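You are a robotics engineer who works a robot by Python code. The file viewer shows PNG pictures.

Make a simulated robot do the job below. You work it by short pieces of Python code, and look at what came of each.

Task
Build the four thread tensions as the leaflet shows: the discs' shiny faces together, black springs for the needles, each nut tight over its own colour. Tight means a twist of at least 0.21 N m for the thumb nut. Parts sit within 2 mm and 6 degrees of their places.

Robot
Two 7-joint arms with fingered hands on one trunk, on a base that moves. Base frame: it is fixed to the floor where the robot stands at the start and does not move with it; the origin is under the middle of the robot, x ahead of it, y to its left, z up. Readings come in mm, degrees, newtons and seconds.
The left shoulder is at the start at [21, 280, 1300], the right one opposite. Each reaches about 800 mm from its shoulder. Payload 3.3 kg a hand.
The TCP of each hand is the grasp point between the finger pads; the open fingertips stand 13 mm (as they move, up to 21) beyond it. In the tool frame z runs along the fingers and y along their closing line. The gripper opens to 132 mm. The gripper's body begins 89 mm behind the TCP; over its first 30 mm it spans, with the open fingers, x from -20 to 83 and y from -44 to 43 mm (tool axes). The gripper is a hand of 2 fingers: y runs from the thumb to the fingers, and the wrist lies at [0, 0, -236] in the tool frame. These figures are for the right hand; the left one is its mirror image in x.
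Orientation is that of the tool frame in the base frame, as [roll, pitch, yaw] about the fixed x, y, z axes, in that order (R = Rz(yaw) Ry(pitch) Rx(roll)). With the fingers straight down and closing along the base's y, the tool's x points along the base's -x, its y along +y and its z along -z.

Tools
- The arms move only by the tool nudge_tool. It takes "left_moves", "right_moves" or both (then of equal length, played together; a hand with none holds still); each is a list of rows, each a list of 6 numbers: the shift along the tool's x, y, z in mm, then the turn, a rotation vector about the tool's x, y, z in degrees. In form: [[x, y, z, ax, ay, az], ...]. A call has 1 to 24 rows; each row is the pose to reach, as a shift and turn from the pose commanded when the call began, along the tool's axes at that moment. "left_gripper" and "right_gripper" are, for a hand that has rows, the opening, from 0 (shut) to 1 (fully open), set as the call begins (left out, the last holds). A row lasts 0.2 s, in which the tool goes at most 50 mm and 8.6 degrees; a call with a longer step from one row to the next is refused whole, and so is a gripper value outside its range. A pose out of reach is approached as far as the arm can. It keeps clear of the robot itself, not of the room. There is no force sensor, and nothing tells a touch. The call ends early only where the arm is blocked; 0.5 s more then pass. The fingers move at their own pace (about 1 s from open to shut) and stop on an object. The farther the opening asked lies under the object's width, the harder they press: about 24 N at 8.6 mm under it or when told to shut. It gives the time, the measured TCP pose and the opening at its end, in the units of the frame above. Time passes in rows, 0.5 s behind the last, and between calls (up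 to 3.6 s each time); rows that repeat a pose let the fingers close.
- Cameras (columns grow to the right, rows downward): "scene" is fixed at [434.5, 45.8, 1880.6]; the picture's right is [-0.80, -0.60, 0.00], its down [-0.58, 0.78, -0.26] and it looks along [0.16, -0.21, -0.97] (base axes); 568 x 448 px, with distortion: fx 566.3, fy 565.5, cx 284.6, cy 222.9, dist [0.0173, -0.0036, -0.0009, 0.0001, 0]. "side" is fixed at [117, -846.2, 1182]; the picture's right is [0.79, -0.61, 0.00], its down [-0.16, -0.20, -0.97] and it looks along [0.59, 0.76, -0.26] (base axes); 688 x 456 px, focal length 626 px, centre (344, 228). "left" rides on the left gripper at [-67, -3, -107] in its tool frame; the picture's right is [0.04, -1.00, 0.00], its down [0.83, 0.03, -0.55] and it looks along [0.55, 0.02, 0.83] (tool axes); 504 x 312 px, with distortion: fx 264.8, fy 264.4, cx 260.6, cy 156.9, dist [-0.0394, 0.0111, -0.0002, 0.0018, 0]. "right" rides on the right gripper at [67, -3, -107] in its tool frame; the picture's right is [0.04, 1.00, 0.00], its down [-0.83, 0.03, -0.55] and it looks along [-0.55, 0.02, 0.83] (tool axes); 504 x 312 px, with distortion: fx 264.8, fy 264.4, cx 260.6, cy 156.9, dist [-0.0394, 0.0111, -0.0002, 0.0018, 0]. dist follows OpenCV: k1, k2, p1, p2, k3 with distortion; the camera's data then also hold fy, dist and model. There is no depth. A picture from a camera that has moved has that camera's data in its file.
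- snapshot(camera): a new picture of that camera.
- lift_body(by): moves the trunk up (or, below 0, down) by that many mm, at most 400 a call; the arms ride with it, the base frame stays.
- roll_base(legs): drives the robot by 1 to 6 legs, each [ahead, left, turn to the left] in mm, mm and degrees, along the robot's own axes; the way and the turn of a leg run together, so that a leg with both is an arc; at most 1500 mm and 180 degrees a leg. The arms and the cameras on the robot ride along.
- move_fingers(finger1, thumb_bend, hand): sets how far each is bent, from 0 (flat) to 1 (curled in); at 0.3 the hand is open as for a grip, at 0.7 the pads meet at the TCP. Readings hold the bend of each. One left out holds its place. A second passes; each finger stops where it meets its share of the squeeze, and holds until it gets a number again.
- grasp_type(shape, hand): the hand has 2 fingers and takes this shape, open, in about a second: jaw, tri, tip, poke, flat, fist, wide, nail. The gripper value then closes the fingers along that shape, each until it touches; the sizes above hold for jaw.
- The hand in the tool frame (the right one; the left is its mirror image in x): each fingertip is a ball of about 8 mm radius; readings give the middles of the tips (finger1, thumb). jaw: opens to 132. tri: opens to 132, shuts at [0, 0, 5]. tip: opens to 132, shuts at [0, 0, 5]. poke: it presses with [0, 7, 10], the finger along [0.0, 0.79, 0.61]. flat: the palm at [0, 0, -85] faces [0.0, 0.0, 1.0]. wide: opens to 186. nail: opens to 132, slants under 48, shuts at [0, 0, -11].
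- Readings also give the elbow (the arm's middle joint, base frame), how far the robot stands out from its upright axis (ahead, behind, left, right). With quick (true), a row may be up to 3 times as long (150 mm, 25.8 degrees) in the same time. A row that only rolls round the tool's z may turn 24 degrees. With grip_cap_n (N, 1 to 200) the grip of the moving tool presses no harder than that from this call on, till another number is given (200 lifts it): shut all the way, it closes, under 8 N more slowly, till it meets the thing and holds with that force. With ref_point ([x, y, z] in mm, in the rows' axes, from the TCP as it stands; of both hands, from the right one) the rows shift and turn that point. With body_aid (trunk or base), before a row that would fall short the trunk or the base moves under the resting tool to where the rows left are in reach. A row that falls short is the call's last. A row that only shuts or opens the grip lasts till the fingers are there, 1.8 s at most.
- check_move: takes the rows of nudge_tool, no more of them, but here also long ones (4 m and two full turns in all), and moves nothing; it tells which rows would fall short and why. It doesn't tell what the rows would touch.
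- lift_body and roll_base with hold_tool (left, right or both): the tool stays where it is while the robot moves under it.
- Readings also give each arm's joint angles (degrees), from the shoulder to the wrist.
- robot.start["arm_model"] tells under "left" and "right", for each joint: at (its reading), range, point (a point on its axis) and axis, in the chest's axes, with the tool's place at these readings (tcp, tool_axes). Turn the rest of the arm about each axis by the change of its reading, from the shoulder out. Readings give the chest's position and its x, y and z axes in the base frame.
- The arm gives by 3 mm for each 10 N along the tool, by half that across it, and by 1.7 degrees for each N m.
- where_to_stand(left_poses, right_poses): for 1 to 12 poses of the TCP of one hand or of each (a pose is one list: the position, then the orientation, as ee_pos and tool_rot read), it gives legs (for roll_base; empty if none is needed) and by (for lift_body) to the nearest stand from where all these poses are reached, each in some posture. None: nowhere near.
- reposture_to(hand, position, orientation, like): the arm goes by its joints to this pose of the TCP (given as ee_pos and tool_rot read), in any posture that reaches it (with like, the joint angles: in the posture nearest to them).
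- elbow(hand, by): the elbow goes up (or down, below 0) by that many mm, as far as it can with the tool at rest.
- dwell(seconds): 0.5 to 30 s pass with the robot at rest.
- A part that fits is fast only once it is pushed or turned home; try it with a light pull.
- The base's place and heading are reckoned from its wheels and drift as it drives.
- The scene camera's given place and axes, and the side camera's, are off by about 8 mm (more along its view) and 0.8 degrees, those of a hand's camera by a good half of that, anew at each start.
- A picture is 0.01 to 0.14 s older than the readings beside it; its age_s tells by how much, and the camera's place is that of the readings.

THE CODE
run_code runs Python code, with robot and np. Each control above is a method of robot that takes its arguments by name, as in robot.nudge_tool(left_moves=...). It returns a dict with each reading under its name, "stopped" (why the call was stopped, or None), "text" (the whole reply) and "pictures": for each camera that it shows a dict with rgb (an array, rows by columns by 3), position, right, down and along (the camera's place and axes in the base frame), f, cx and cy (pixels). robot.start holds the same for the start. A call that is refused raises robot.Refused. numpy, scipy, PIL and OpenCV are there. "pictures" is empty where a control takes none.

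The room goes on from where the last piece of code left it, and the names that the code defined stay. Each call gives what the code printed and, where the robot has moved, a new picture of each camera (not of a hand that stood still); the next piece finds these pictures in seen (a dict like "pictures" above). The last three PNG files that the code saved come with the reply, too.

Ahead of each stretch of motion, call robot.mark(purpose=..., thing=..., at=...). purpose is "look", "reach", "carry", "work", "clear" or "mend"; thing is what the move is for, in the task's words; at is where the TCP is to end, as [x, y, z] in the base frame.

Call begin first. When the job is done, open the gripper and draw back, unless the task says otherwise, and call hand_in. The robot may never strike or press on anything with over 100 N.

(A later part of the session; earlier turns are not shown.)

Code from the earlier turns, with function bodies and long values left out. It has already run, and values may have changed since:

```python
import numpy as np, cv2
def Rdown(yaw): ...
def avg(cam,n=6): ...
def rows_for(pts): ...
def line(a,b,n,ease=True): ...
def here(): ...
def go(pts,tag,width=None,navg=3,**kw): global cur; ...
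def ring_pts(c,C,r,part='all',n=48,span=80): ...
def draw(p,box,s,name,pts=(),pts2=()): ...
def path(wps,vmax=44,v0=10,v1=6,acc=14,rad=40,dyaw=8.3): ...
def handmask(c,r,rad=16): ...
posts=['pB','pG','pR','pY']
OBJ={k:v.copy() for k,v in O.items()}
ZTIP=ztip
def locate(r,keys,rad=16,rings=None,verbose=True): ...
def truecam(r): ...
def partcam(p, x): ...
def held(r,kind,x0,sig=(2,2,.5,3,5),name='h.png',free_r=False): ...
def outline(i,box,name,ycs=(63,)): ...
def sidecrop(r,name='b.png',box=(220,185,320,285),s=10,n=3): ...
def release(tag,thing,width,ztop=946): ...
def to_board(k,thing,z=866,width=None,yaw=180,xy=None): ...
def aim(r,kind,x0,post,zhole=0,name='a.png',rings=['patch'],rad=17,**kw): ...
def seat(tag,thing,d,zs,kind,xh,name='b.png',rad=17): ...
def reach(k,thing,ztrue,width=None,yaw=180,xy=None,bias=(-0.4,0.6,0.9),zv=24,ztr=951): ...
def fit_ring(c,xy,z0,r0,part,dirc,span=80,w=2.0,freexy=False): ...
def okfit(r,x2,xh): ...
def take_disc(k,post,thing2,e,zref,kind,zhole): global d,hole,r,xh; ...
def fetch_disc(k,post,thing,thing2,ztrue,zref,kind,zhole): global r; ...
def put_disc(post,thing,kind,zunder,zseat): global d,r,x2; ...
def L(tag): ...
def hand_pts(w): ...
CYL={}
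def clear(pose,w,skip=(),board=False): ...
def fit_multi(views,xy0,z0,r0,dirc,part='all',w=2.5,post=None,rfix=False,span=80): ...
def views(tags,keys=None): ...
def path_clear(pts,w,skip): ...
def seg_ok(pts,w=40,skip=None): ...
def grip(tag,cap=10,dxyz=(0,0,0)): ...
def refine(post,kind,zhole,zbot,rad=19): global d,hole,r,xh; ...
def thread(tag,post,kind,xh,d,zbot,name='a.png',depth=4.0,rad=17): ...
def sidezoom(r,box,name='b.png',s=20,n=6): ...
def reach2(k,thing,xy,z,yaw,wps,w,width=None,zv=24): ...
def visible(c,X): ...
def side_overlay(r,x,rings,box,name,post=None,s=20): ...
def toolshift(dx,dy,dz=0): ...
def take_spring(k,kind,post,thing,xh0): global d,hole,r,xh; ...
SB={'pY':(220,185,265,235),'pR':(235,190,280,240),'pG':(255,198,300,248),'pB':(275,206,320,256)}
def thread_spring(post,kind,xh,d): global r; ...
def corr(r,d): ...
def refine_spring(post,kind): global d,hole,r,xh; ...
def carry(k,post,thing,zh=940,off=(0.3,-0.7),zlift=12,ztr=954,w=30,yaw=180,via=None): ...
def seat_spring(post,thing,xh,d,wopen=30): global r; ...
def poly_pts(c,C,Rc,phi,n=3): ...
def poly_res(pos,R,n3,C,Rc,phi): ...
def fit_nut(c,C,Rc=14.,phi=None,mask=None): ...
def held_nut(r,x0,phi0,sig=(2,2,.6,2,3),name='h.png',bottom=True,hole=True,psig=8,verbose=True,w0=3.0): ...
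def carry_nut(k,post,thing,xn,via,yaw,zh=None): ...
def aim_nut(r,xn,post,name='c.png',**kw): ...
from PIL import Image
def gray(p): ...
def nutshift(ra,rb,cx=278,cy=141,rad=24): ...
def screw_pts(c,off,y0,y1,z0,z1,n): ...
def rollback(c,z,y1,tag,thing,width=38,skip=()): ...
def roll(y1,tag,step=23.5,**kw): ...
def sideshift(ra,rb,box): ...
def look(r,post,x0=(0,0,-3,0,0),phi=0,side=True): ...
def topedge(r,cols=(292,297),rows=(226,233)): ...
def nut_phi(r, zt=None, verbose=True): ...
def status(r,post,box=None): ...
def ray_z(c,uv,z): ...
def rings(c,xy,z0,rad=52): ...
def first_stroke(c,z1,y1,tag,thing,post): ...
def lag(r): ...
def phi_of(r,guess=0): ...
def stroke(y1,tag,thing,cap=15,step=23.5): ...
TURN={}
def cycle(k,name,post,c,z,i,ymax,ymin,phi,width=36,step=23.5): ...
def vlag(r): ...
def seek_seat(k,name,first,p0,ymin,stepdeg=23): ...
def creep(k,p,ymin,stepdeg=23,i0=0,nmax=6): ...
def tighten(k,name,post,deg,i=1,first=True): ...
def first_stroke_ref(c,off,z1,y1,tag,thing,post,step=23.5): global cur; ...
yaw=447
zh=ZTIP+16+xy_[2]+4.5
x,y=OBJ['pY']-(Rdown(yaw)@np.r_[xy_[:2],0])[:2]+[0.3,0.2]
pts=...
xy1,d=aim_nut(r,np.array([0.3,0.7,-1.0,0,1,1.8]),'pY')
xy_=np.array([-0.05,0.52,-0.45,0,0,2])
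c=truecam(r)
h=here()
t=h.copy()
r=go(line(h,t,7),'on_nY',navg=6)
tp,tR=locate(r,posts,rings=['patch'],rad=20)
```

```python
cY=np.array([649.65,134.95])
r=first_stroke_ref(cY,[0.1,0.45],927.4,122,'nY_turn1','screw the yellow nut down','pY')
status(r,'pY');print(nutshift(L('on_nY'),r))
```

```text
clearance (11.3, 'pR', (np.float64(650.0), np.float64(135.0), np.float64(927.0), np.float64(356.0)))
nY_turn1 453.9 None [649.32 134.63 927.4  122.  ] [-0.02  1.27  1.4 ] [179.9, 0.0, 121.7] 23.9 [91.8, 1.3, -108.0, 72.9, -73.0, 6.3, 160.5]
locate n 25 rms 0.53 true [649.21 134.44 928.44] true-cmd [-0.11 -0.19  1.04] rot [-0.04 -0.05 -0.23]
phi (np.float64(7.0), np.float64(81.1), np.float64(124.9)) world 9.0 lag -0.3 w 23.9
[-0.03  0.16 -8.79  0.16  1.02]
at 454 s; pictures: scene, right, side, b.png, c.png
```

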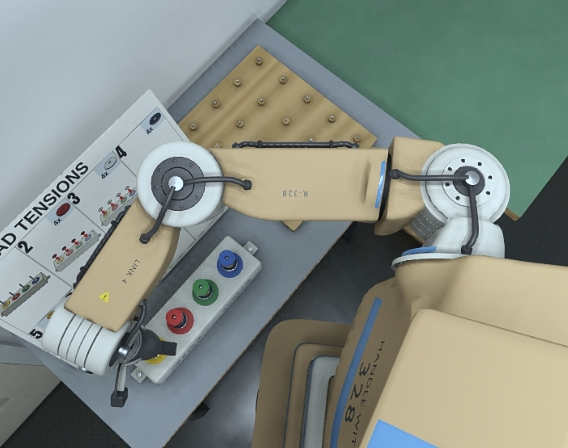

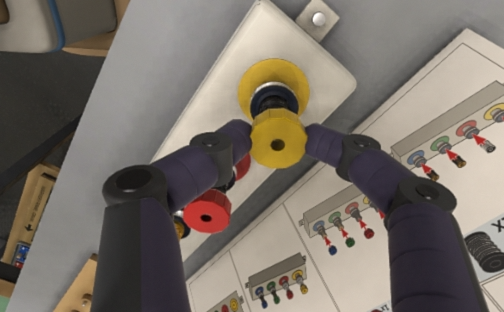

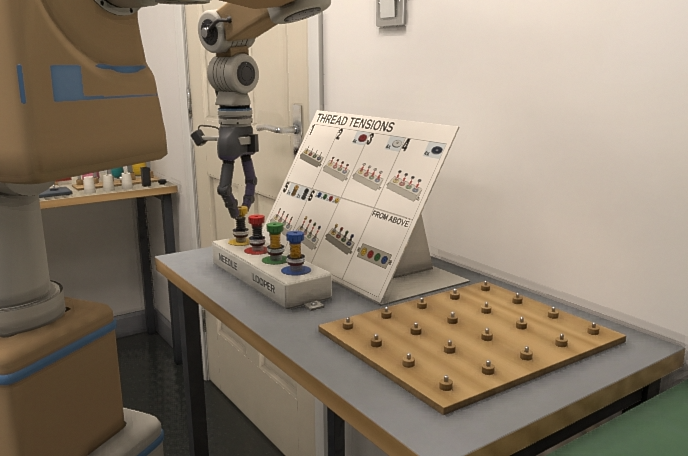

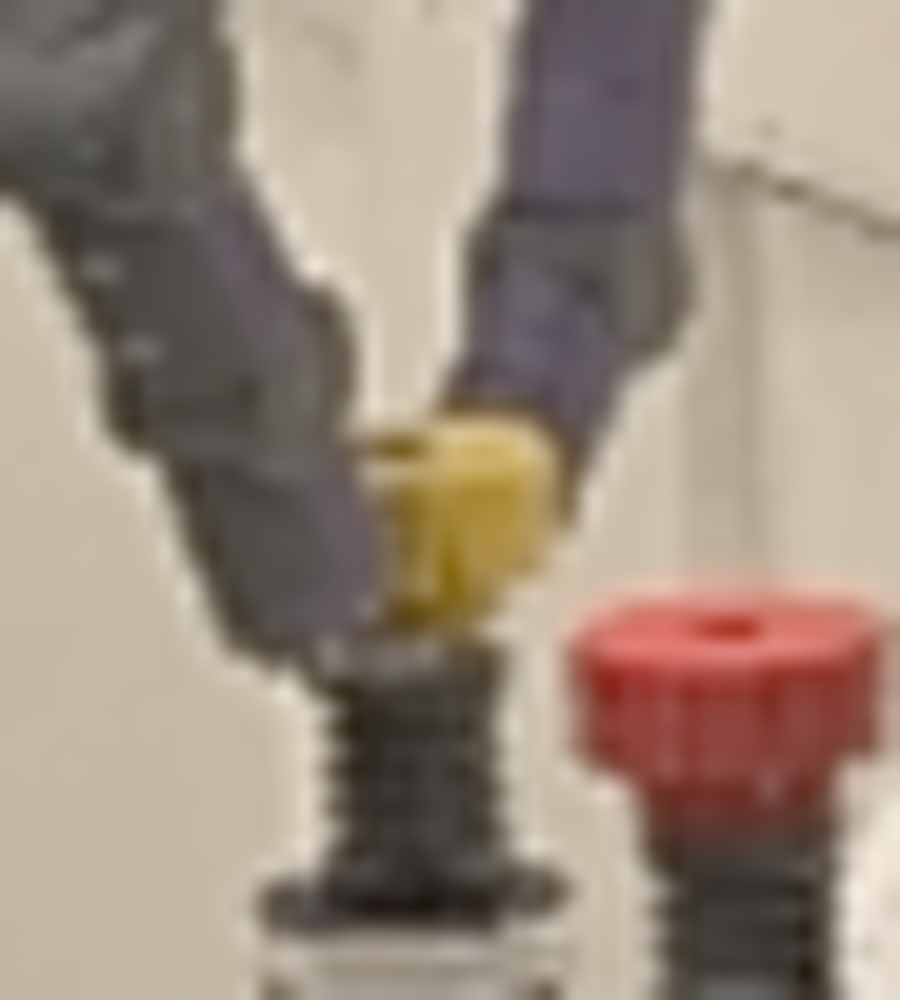

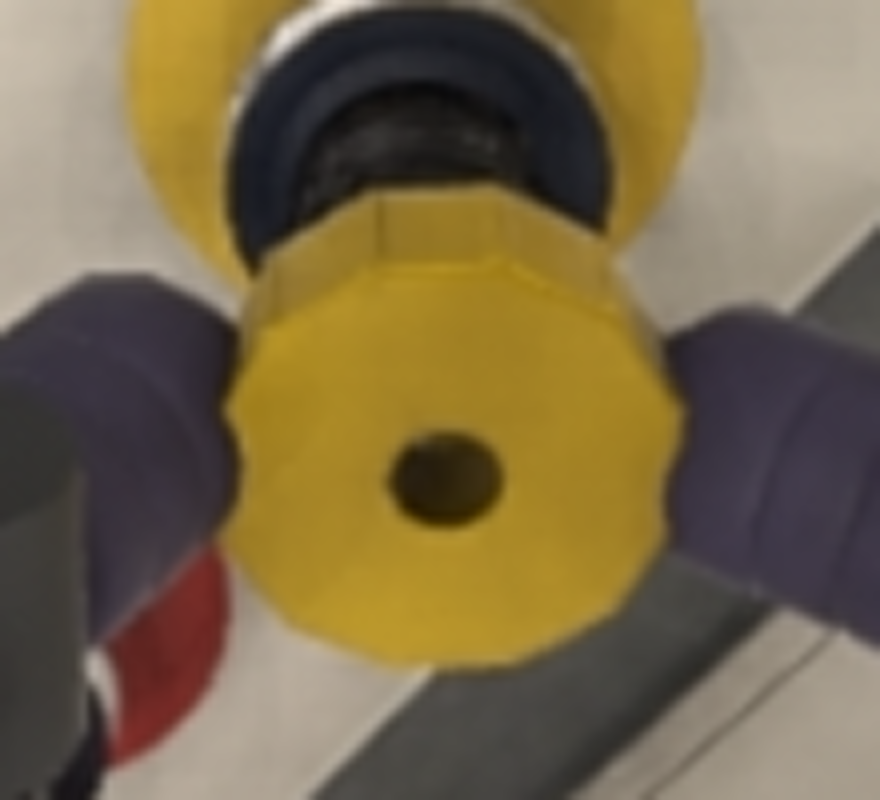

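```python
h=here();t=h.copy();t[2]=930.8
robot.mark(purpose='work',thing='light pull on the yellow nut',at=list(t[:3]))
r=go(line(h,t,2),'nY_pull',navg=5)
status(r,'pY');print(nutshift(L('nY_turn1'),r))
```

```text
nY_pull t 454.6 stop None cmd [649.32 134.63 930.8  122.  ] err [ 0.08 -0.43 -1.7 ] rot [179.9, 0.1, 121.8] w 23.3 tips [[0.1, 17.4, 4.3], [0.0, -18.8, 4.3]] q [  92    1 -108   73  -73    6  161] cz 1291.8
locate n 25 rms 0.39 true [649.09 134.44 929.64] true-cmd [-0.23 -0.19 -1.16] rot [-0.02 -0.08 -0.16]
phi (np.float64(6.0), np.float64(81.7), np.float64(122.4)) world 8.0 lag -0.2 w 23.3
[-0.03 -0.59  0.04 -0.29  1.01]
at 455 s; pictures: scene, side, b.png, c.png
```

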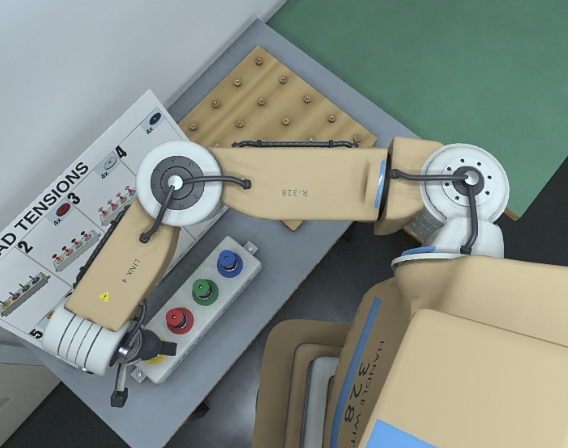

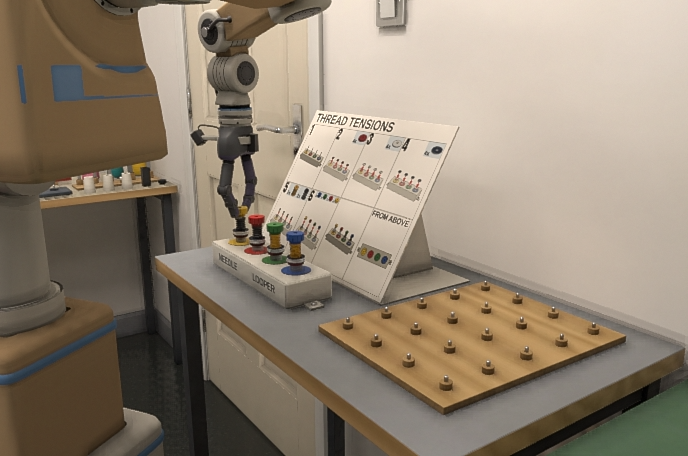

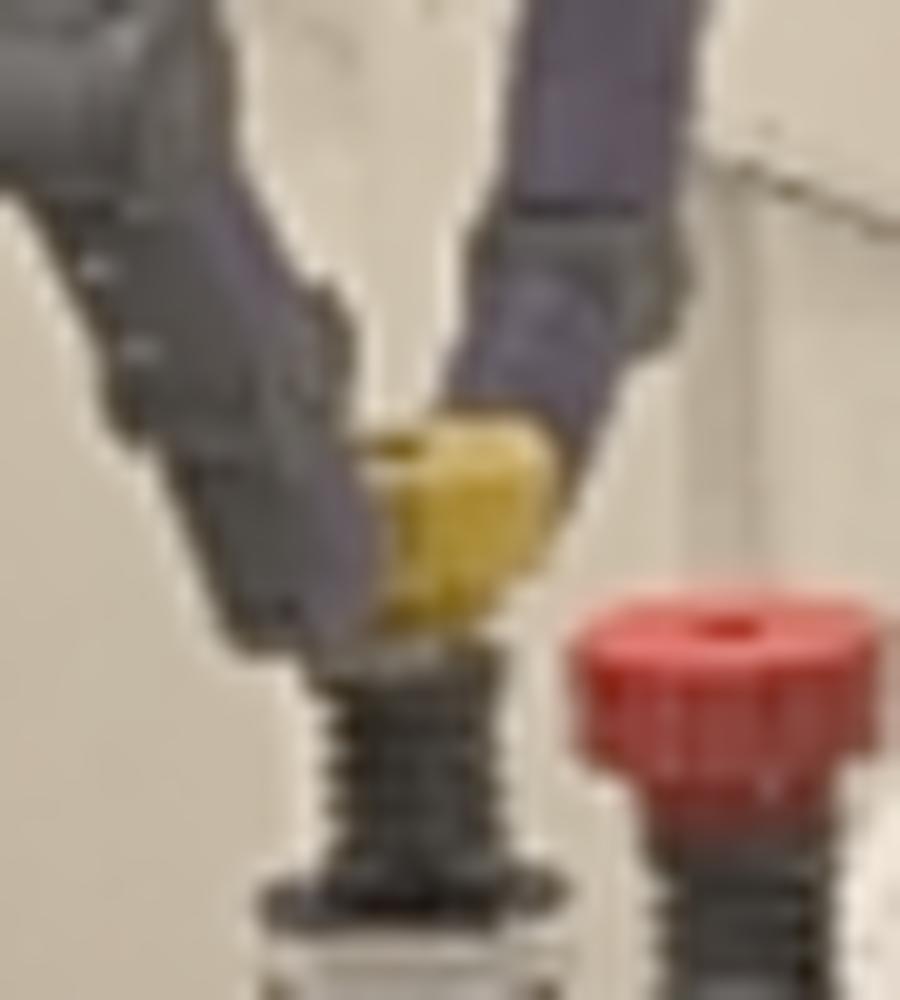

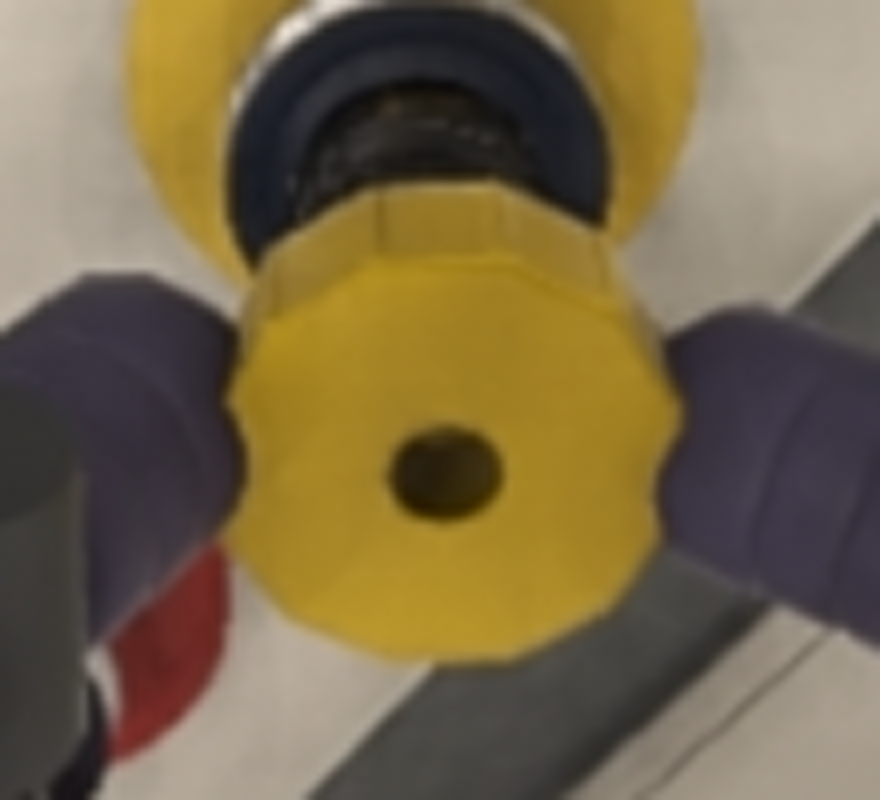

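```python
TURN['nY']=321.5
cY=np.array([649.7,134.95])
r,ph=cycle('nY','yellow nut','pY',cY,927.0,1,458,120,5.5)
assert lag(r)<0.25
r,ph=cycle('nY','yellow nut','pY',cY,926.1,2,458,120,ph)
assert lag(r)<0.25
status(r,'pY')
for tg in ['on_nY','nY_back1','nY_back2']: print(tg,L(tg)['pictures']['side']['f32'][202:212,237:243,2].mean(1))
```

```text
(8.4, 'pR')
every row is in reach
right fingertips at the last pose, as now bent (base frame): [[668.0, 137.0, 923.0], [631.0, 132.0, 923.0]]
nY_back1 t 459.0 stop None cmd [649.7  134.95 927.   457.5 ] err [ 0.5   0.65 -0.8 ] rot [180.0, 0.0, 97.8] w 37.8 tips [[0.5, 26.6, 5.5], [0.0, -26.6, 5.4]] q [ 106   -6 -135   81  -46   22 -159] cz 1291.5
locate n 69 rms 0.83 true [648.61 135.06 927.16] true-cmd [-1.09  0.11  0.16] rot [-0.14  0.07  0.21]
  (phi by fit)
nY_turn2 t 463.5 stop None cmd [649.7  134.95 927.   120.  ] err [ 0.   -0.05  0.4 ] rot [179.9, 0.2, 119.9] w 22.9 tips [[-0.4, 18.3, 3.9], [-0.6, -19.2, 5.1]] q [  92    1 -108   73  -73    6  162] cz 1292.2
locate n 25 rms 0.49 true [649.34 134.7  927.28] true-cmd [-0.36 -0.25  0.28] rot [-0.17 -0.12 -0.01]
  (phi by fit)
== stroke 2 phi -0.5104878843968255 -> 14.085810389067646 lag -0.1 total deg 644.4037017265355
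(7.8, 'pR')
every row is in reach
right fingertips at the last pose, as now bent (base frame): [[667.0, 130.0, 922.0], [631.0, 140.0, 921.0]]
nY_back2 t 467.8 stop None cmd [649.7  134.95 926.1  434.09] err [-0.1   0.45  0.3 ] rot [-180.0, 0.1, 74.3] w 37.5 tips [[0.2, 26.3, 4.9], [0.5, -26.9, 5.3]] q [ 103   -4 -129   79  -52   19 -140] cz 1289.2
locate n 74 rms 0.77 true [649.49 135.55 927.36] true-cmd [-0.21  0.6   1.26] rot [-0.15  0.12  0.22]
  (phi by fit)
nY_turn3 t 472.3 stop None cmd [649.7  134.95 926.1  120.  ] err [-0.1  -0.05 -0.9 ] rot [-179.9, 0.1, 119.9] w 21.6 tips [[0.3, 18.5, 5.7], [0.5, -17.8, 3.3]] q [  92    1 -107   73  -74    6  162] cz 1287.6
locate n 27 rms 0.48 true [648.92 134.96 926.22] true-cmd [-0.78  0.01  0.12] rot [-0.16  0.04 -0.02]
  (phi by fit)
== stroke 3 phi -2.5045198055253124 -> 1.942743204588222 lag -0.1 total deg 954.0422491054896
locate n 27 rms 0.48 true [648.92 134.96 926.22] true-cmd [-0.78  0.01  0.12] rot [-0.16  0.04 -0.02]
phi (np.float64(-0.25), np.float64(110.5), np.float64(152.5)) world 29.75 lag -0.1 w 21.6
on_nY [135.27 133.17 126.21 109.15  82.77  84.44  65.56  21.33  19.15  21.81]
nY_back1 [135.42 134.58 130.73 122.5   97.85  42.52  89.    33.46   9.33  13.6 ]
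nY_back2 [135.17 134.44 131.81 124.23 105.67  75.92  70.19  63.33  22.17  18.96]
at 472 s; pictures: scene, right, side, b.png, c.png
```

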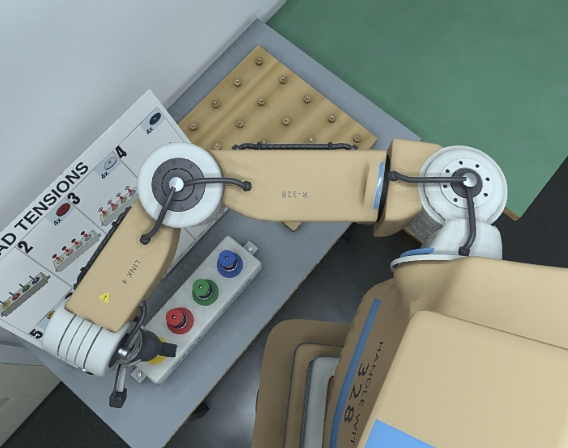

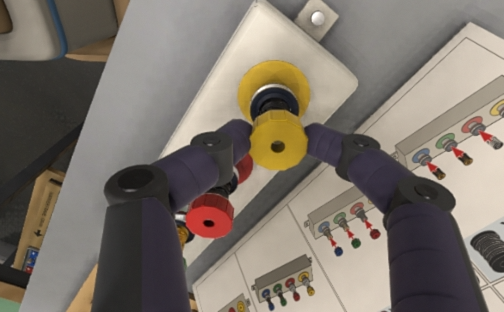

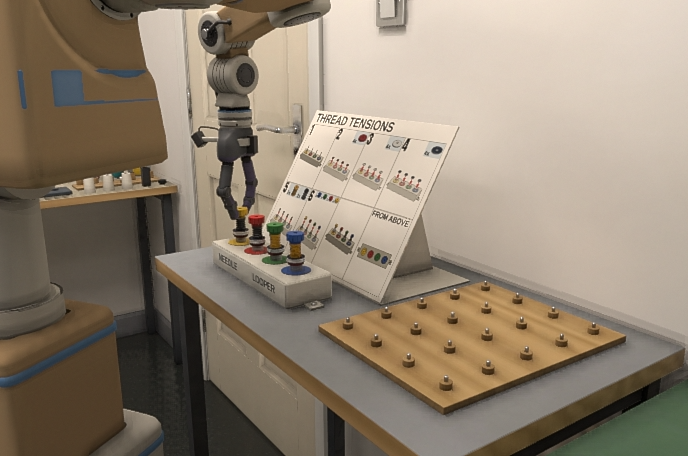

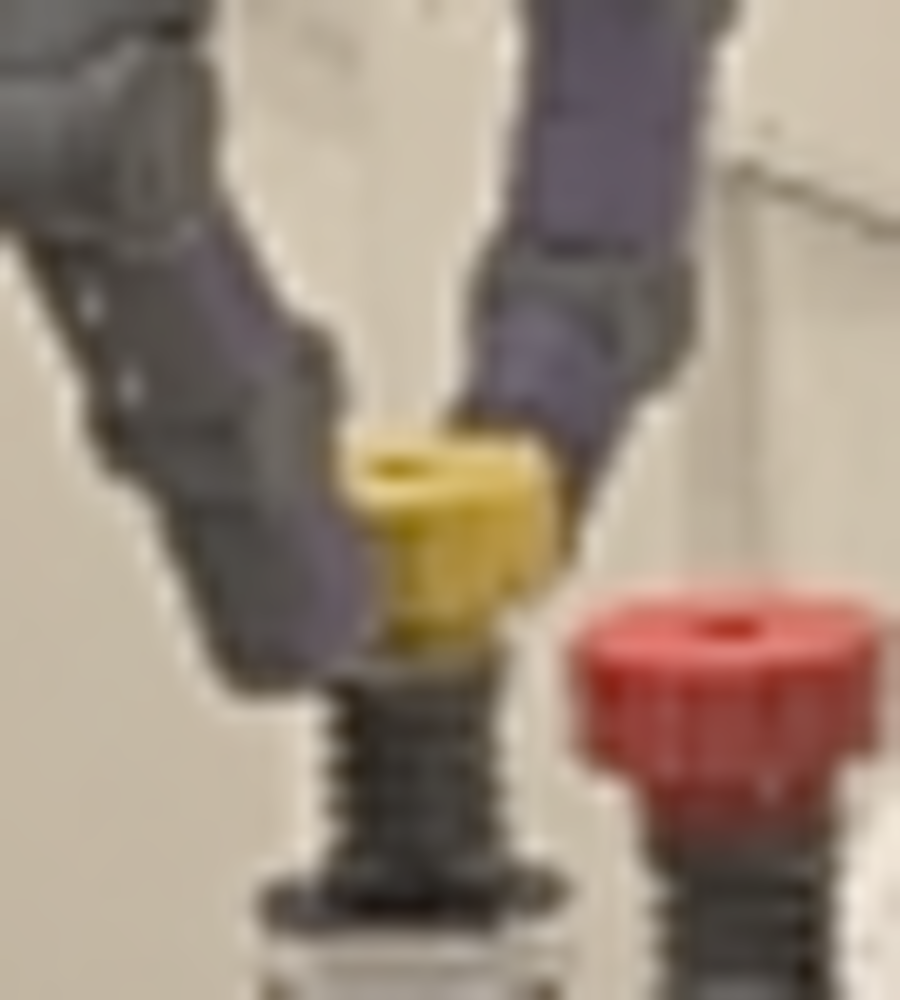

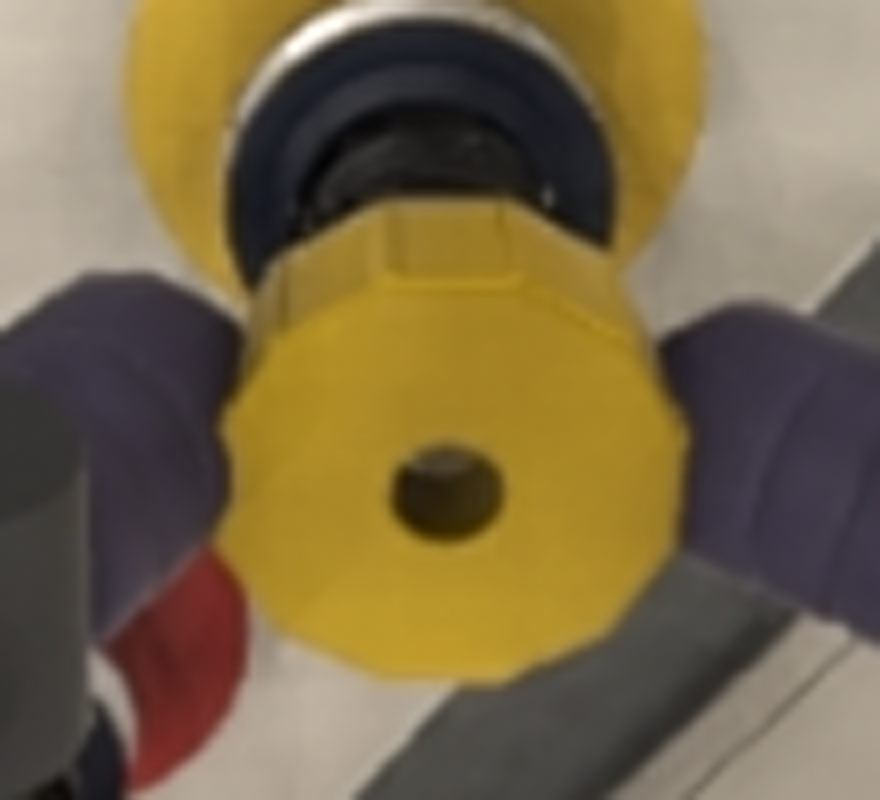

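```python
TURN['nY']=957.5
r,ph=cycle('nY','yellow nut','pY',cY,925.4,3,458,120,1.5)
assert lag(r)<0.25
y0=here()[3]+ph-2;yb=y0+30*np.floor((452-y0)/30)
r=rollback(cY,924.8,yb,'nY_back4','yellow nut, new grip for the last stroke',width=36,skip=['pY'])
status(r,'pY');p0=phi_of(r)
for tg in ['nY_back3','nY_back4']: print(tg,L(tg)['pictures']['side']['f32'][202:212,237:243,2].mean(1))
first=1495-TURN['nY']
r=stroke(yb-first,'nY_last0','screw the yellow nut down to its seat')
p=phi_of(r,p0+5);slip=(p-p0+8)%30-8;TURN['nY']+=first-slip
print('== phi',p0,'->',p,'lag',lag(r),vlag(r),'total',TURN['nY'])
status(r,'pY')
ims=[L(t_)['pictures']['right']['rgb'][100:180,240:320] for t_ in ('nY_back3','nY_turn4','nY_back4','nY_last0')]
Image.fromarray(np.hstack(ims)).resize((1600,400),Image.BICUBIC).save('a.png')
```

```text
(7.4, 'pR')
every row is in reach
right fingertips at the last pose, as now bent (base frame): [[668.0, 135.0, 920.0], [632.0, 135.0, 921.0]]
nY_back3 t 477.0 stop None cmd [649.7  134.95 925.4  451.5 ] err [ 0.1  -0.25 -0.4 ] rot [179.9, 0.0, 91.4] w 37.4 tips [[-0.2, 26.3, 5.0], [-0.1, -27.2, 4.1]] q [ 104   -4 -132   80  -50   20 -155] cz 1289.1
locate n 75 rms 0.77 true [648.76 134.97 925.96] true-cmd [-0.94  0.02  0.56] rot [-0.28 -0.06 -0.08]
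nY_turn4 t 481.6 stop None cmd [649.7  134.95 925.4  120.  ] err [-0.5  -0.15 -1.6 ] rot [-179.7, 0.2, 119.9] w 23.7 tips [[0.1, 18.3, 4.2], [-0.1, -19.4, 3.9]] q [  88    1 -104   70  -76    3  159] cz 1294.7
locate n 26 rms 0.32 true [649.42 135.07 925.17] true-cmd [-0.28  0.12 -0.23] rot [-0.31  0.09 -0.07]
  (phi by fit)
== stroke 4 phi 0.0 -> 9.635705149915971 lag -0.1 total deg 1279.364294850084
(7.0, 'pR')
every row is in reach
right fingertips at the last pose, as now bent (base frame): [[666.0, 128.0, 920.0], [632.0, 142.0, 920.0]]
nY_back4 t 486.1 stop None cmd [649.7  134.95 924.8  427.64] err [-0.7  -0.55 -0.8 ] rot [179.9, 0.1, 67.7] w 36.6 tips [[0.2, 26.1, 4.5], [-0.3, -27.1, 5.0]] q [ 102   -4 -129   79  -52   19 -133] cz 1292.2
locate n 70 rms 0.76 true [649.03 134.69 925.3 ] true-cmd [-0.67 -0.26  0.5 ] rot [-0.15  0.04  0.05]
phi (np.float64(-0.25), np.float64(127.6), np.float64(170.8)) world 7.385705149915964 lag 0.06 w 36.6
  (phi by fit)
nY_back3 [134.83 134.06 133.71 129.56 119.12  88.04  35.62  75.58  31.77  13.12]
nY_back4 [134.53 134.32 134.08 131.22 120.44 102.35  70.67  72.94  62.79  18.35]
nY_last0 t 489.5 stop None cmd [649.7  134.95 924.8  212.  ] err [ 0.7  -0.35 -1.2 ] rot [-179.8, 0.0, -148.1] w 22.1 tips [[0.7, 19.5, 4.2], [0.3, -18.4, 4.8]] q [  93    1 -112   74  -70    8   72] cz 1291.3
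== phi 0.6742725557302016 -> 10.5 lag -0.1 -0.11 total 1485.17427255573
locate n 33 rms 0.40 true [649.89 134.5  924.27] true-cmd [ 0.19 -0.45 -0.53] rot [-0.2  -0.11 -0.11]
phi (np.float64(10.5), np.float64(42.1), np.float64(98.1)) world 12.499999999999943 lag -0.1 w 22.1
at 489 s; pictures: scene, right, side, b.png, c.png, a.png
```

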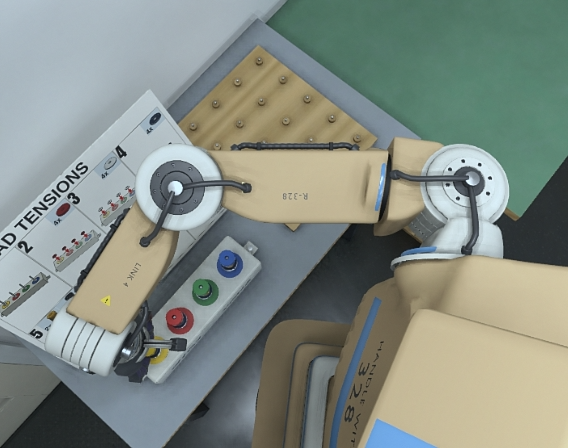

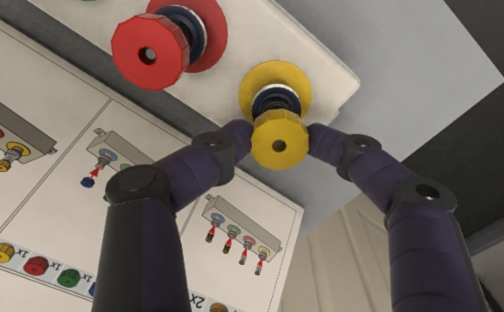

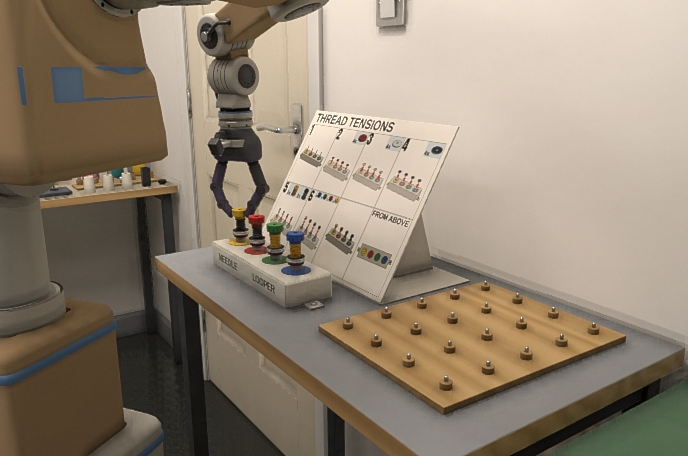

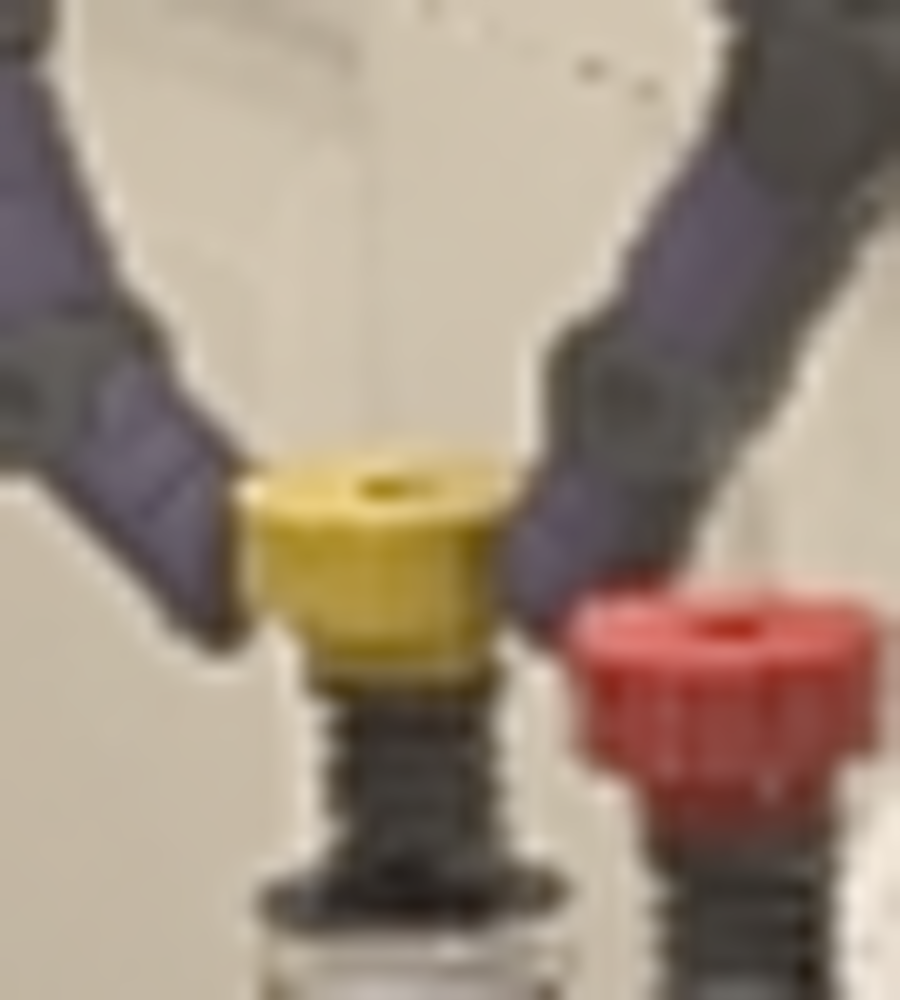

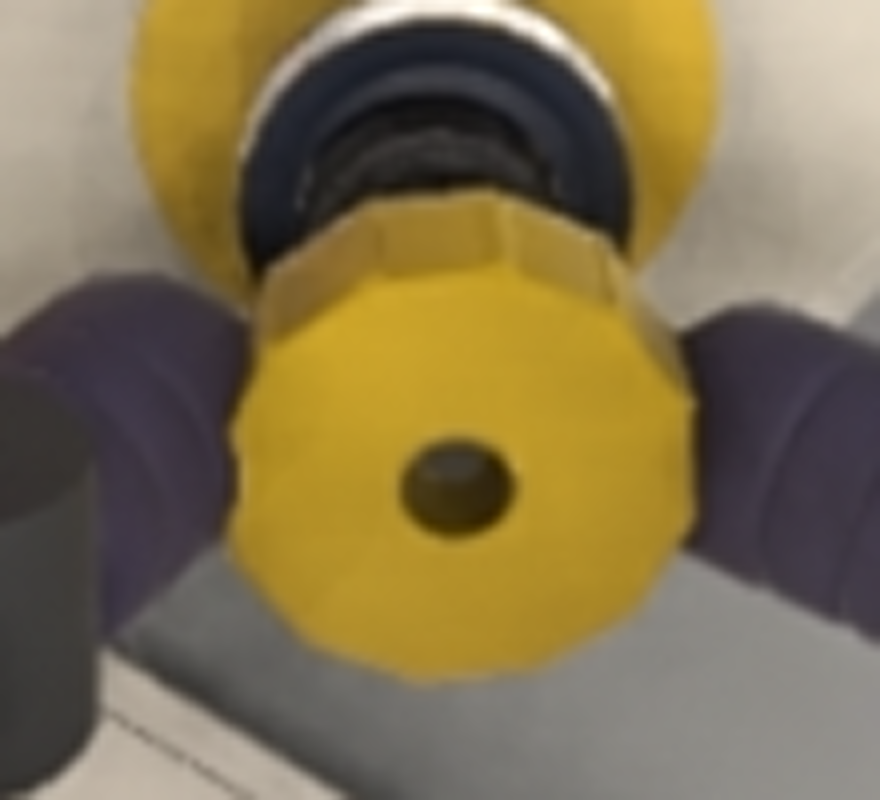

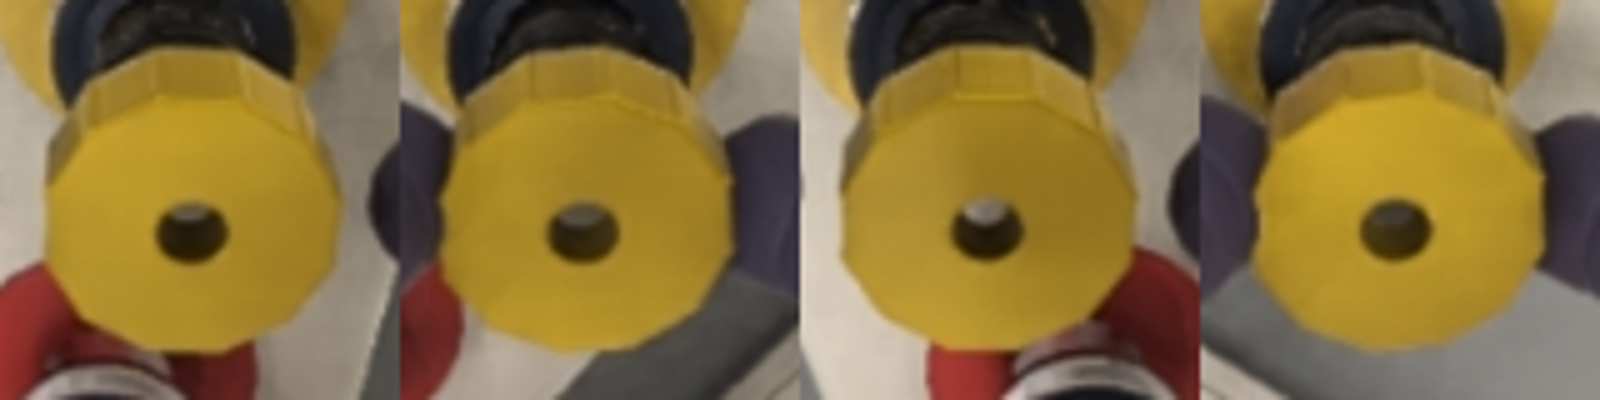

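```python
h=here()
robot.mark(purpose='work',thing='tighten the yellow nut',at=list(h[:3]))
pts=[h.copy()]*2+[np.r_[h[:3],h[3]-q] for q in (6,12,18,23,27,30)]
r=go(pts,'nY_tight1',navg=6,width=0,grip_cap_n=200);status(r,'pY')
ms=[(lag(r)+vlag(r))/2];print('== mean lag',ms)
i=1
while ms[-1]<0.8 and i<5 and not (len(ms)>1 and min(ms[-2:])>0.6):
    i+=1;r=tighten('nY','yellow nut','pY',9,i,first=False)
    ms.append((lag(r)+vlag(r))/2);print('== mean lag',ms)
ims=[L(t_)['pictures']['right']['rgb'][100:180,240:320] for t_ in ['nY_last0']+['nY_tight%d'%j for j in range(1,i+1)]]
while len(ims)<6: ims.append(ims[0]*0)
Image.fromarray(np.vstack([np.hstack(ims[:3]),np.hstack(ims[3:])])).resize((1440,960),Image.BICUBIC).save('a.png')
```

```text
nY_tight1 t 491.4 stop None cmd [649.7  134.95 924.8  182.  ] err [ 0.4  -0.25 -1.3 ] rot [-179.6, -0.1, -177.7] w 21.4 tips [[-0.6, 18.3, 4.1], [0.3, -18.1, 4.3]] q [  94    0 -113   74  -69   10  102] cz 1287.8
locate n 74 rms 0.74 true [649.45 134.42 924.43] true-cmd [-0.25 -0.53 -0.37] rot [-0.39  0.12  0.26]
phi (np.float64(-1.5), np.float64(79.8), np.float64(105.7)) world 0.49999999999994316 lag 0.3 w 21.4
== mean lag [np.float64(0.28)]
nY_tight2 t 492.3 stop None cmd [649.7  134.95 924.8  173.  ] err [ 0.3  -0.25 -1.2 ] rot [-179.8, 0.0, 173.6] w 21.4 tips [[-0.6, 18.3, 4.1], [0.3, -18.1, 4.3]] q [  93    1 -111   74  -71    8  110] cz 1287.9
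locate n 77 rms 0.71 true [649.28 134.32 924.39] true-cmd [-0.42 -0.63 -0.41] rot [-0.21  0.08  0.76]
phi (np.float64(9.25), np.float64(156.7), np.float64(181.1)) world 2.249999999999943 lag 0.6 w 21.4
== mean lag [np.float64(0.28), np.float64(0.6799999999999999)]
nY_tight3 t 493.3 stop None cmd [649.7  134.95 924.8  164.  ] err [ 0.4  -0.35 -1.2 ] rot [-179.7, 0.1, 164.7] w 21.4 tips [[-0.6, 18.3, 4.1], [0.3, -18.1, 4.3]] q [  93    0 -112   73  -70    9  119] cz 1294.7
locate n 75 rms 0.92 true [649.46 134.26 924.41] true-cmd [-0.24 -0.69 -0.39] rot [-0.33  0.06  0.72]
phi (np.float64(-14.0), np.float64(155.8), np.float64(174.0)) world 29.999999999999943 lag 0.7 w 21.4
== mean lag [np.float64(0.28), np.float64(0.6799999999999999), np.float64(0.71)]
at 493 s; pictures: scene, right, side, b.png, c.png, a.png
```

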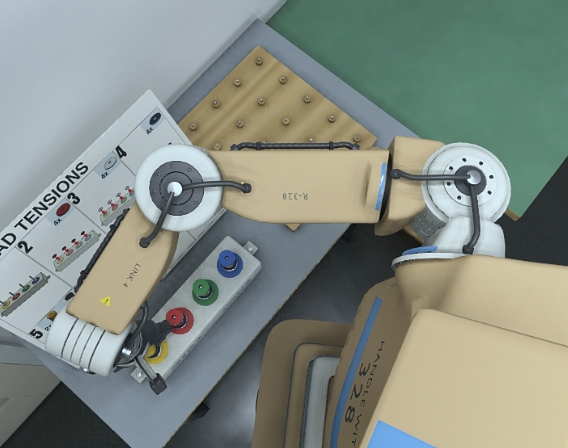

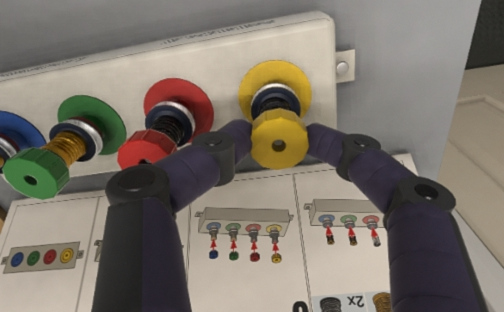

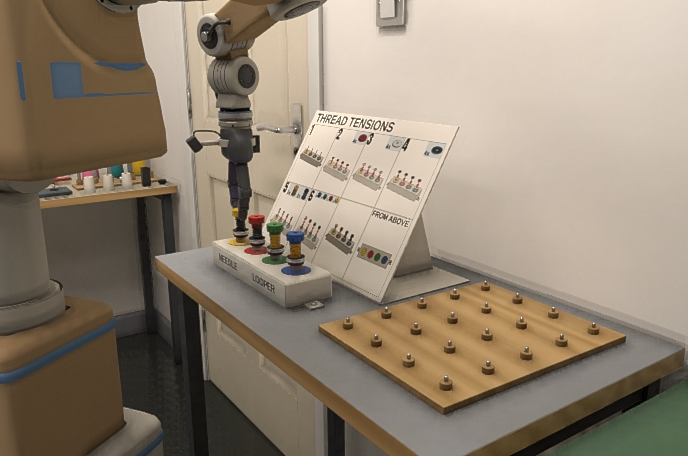

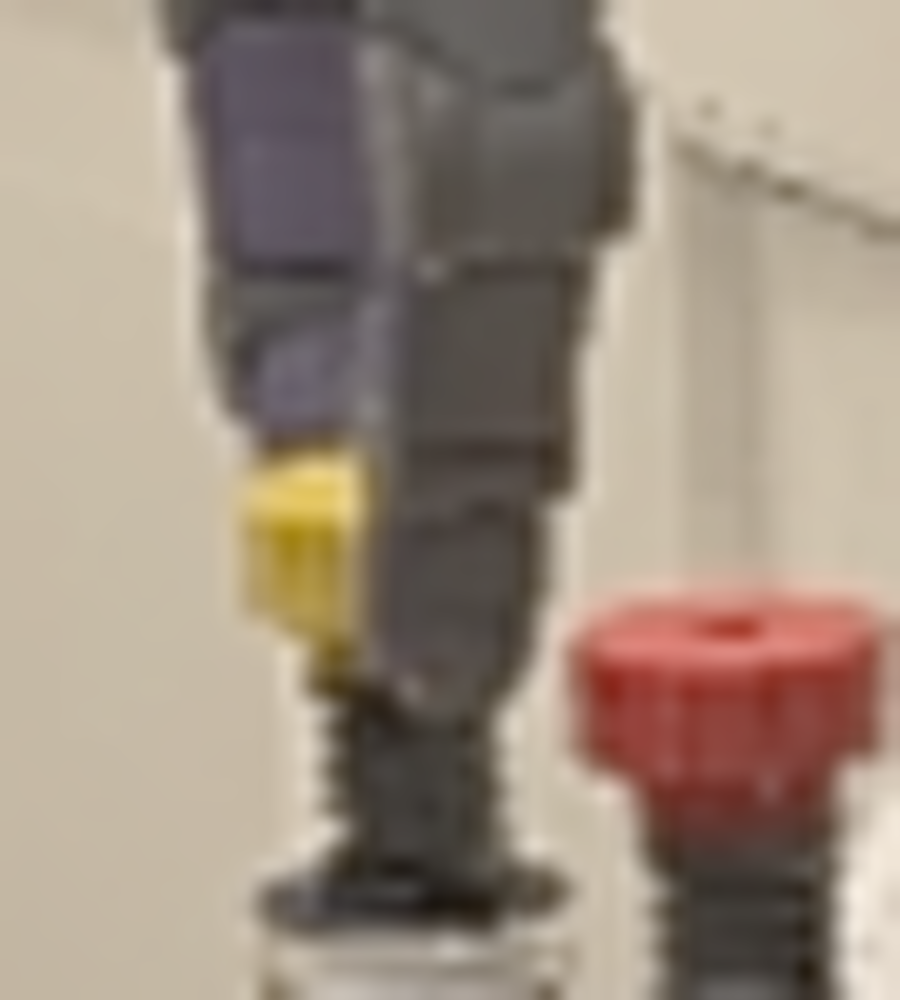

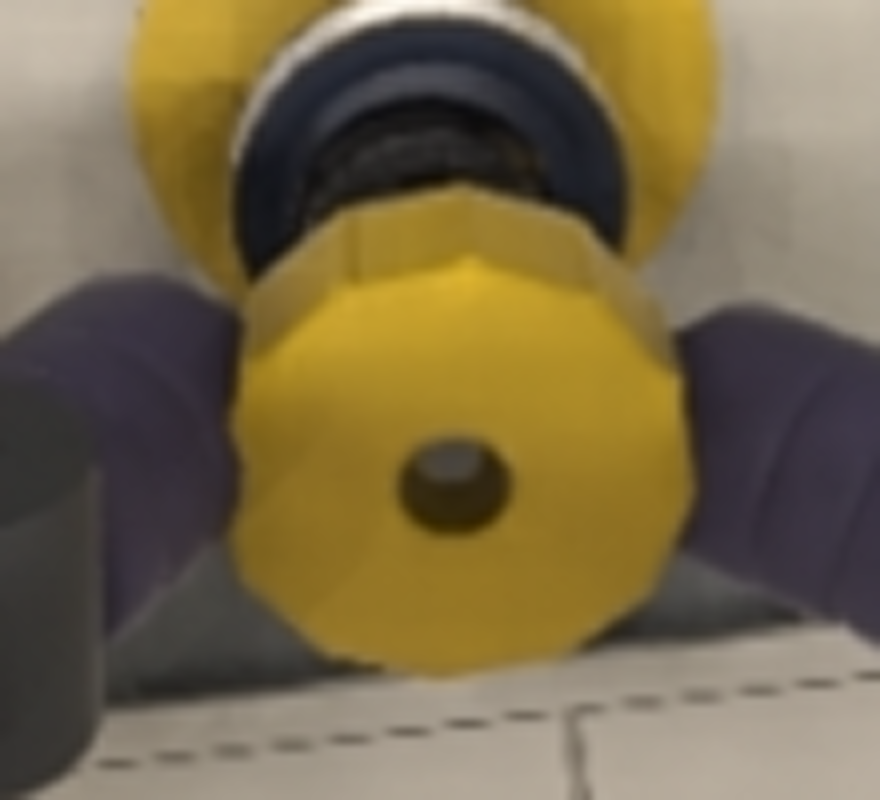

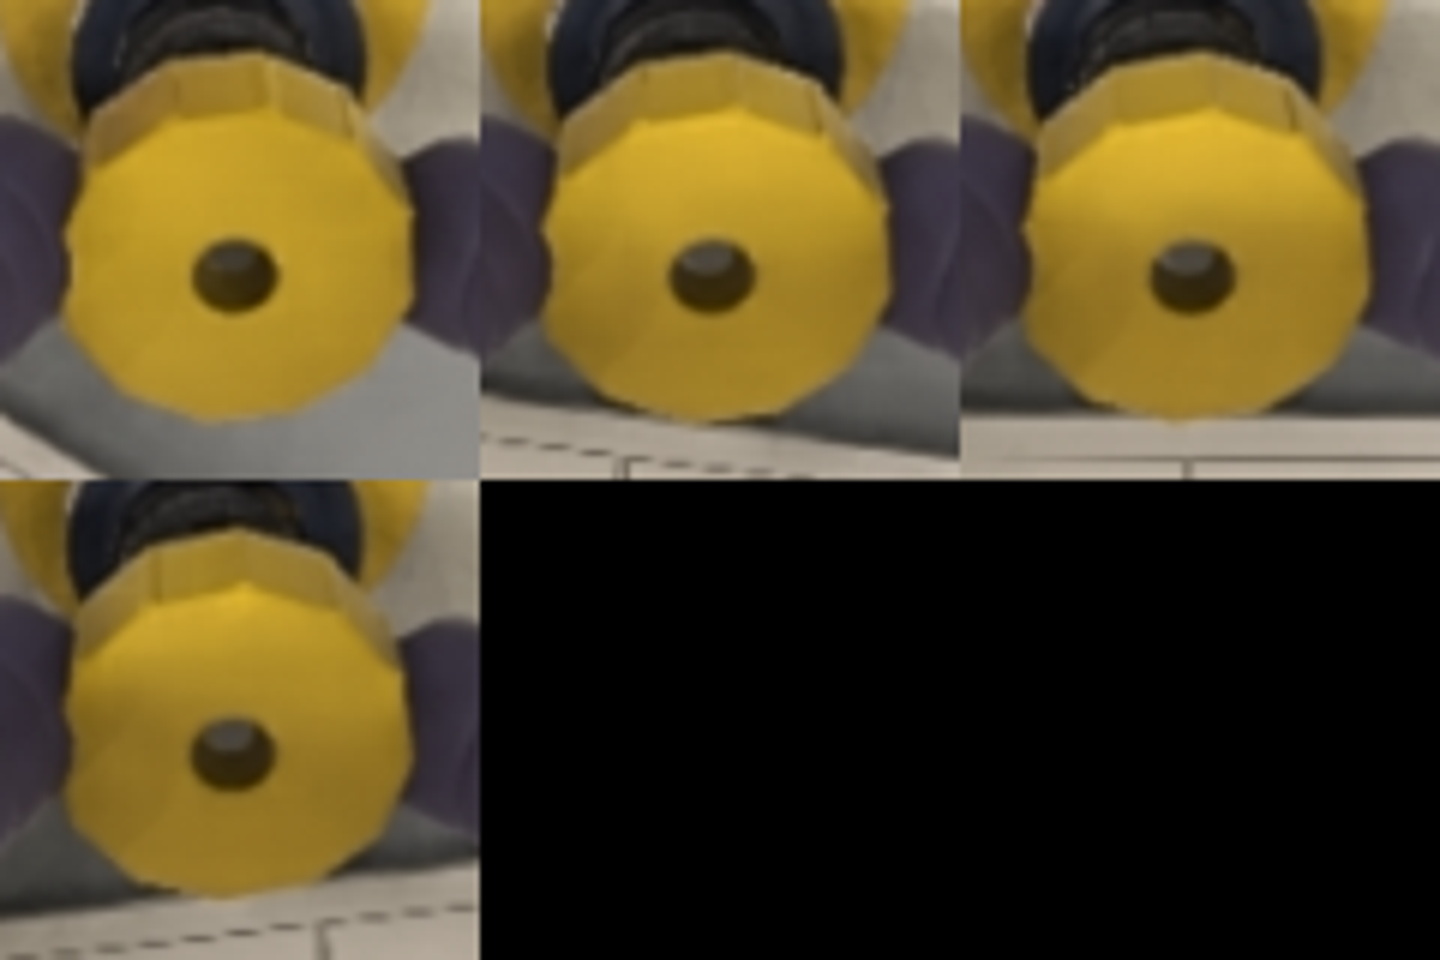

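```python
r=tighten('nY','yellow nut','pY',6,4,first=False)
m_=(lag(r)+vlag(r))/2;print('== mean lag',m_)
assert m_>0.5
CYL['pY']=(OBJ['pY'],14.5,927.6)
r=release('rel_nY','yellow nut',36,ztop=956)
print('free lag',lag(r),vlag(r))
pts=path([[640,128,985,163],[560,38,1025,176]],v0=12,v1=6)
seg_ok(pts,132)
robot.mark(purpose='clear',thing='finished thread tensions',at=[560,38,1025])
r=go(pts,'final',width=132,navg=8)
Image.fromarray(r['pictures']['right']['rgb']).resize((1512,936),Image.LANCZOS).save('a.png')
sidezoom(r,(215,195,325,285),'b.png',12,12)
p=avg('scene',8);draw(p,(110,225,270,390),7,'c.png')
```

```text
nY_tight4 t 494.2 stop None cmd [649.7  134.95 924.8  158.  ] err [ 0.6  -0.35 -1.1 ] rot [-179.8, -0.1, 158.6] w 21.4 tips [[-0.6, 18.3, 4.1], [0.3, -18.1, 4.3]] q [  92    1 -111   73  -71    8  124] cz 1294.6
locate n 72 rms 0.68 true [649.62 134.23 924.53] true-cmd [-0.08 -0.72 -0.27] rot [-0.19  0.22  0.59]
phi (np.float64(-14.0), np.float64(112.7), np.float64(144.9)) world 23.999999999999943 lag 0.6 w 21.4
== mean lag 0.595
rel_nY t 496.1 stop None cmd [649.7  134.95 956.   158.  ] err [ 0.5  -0.65 -0.7 ] rot [-179.7, 0.0, 157.9] w 37.3 tips [[-0.2, 26.1, 4.4], [0.3, -27.3, 3.4]] q [  98    1 -112   77  -70   12  128] cz 1293.4
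free lag -0.1 -0.08
clearance (18.0, 'pR', (np.float64(649.0), np.float64(134.0), np.float64(959.0), np.float64(159.0)))
final t 498.0 stop None cmd [ 560.   38. 1025.  176.] err [0.  0.1 1.3] rot [179.9, 0.0, 176.2] w 130.8 tips [[0.0, 74.3, 4.8], [-0.7, -74.0, 3.8]] q [ 113   14 -107  124  -69   12  143] cz 1293.3
at 498 s; pictures: scene, right, side, a.png, b.png, c.png
```

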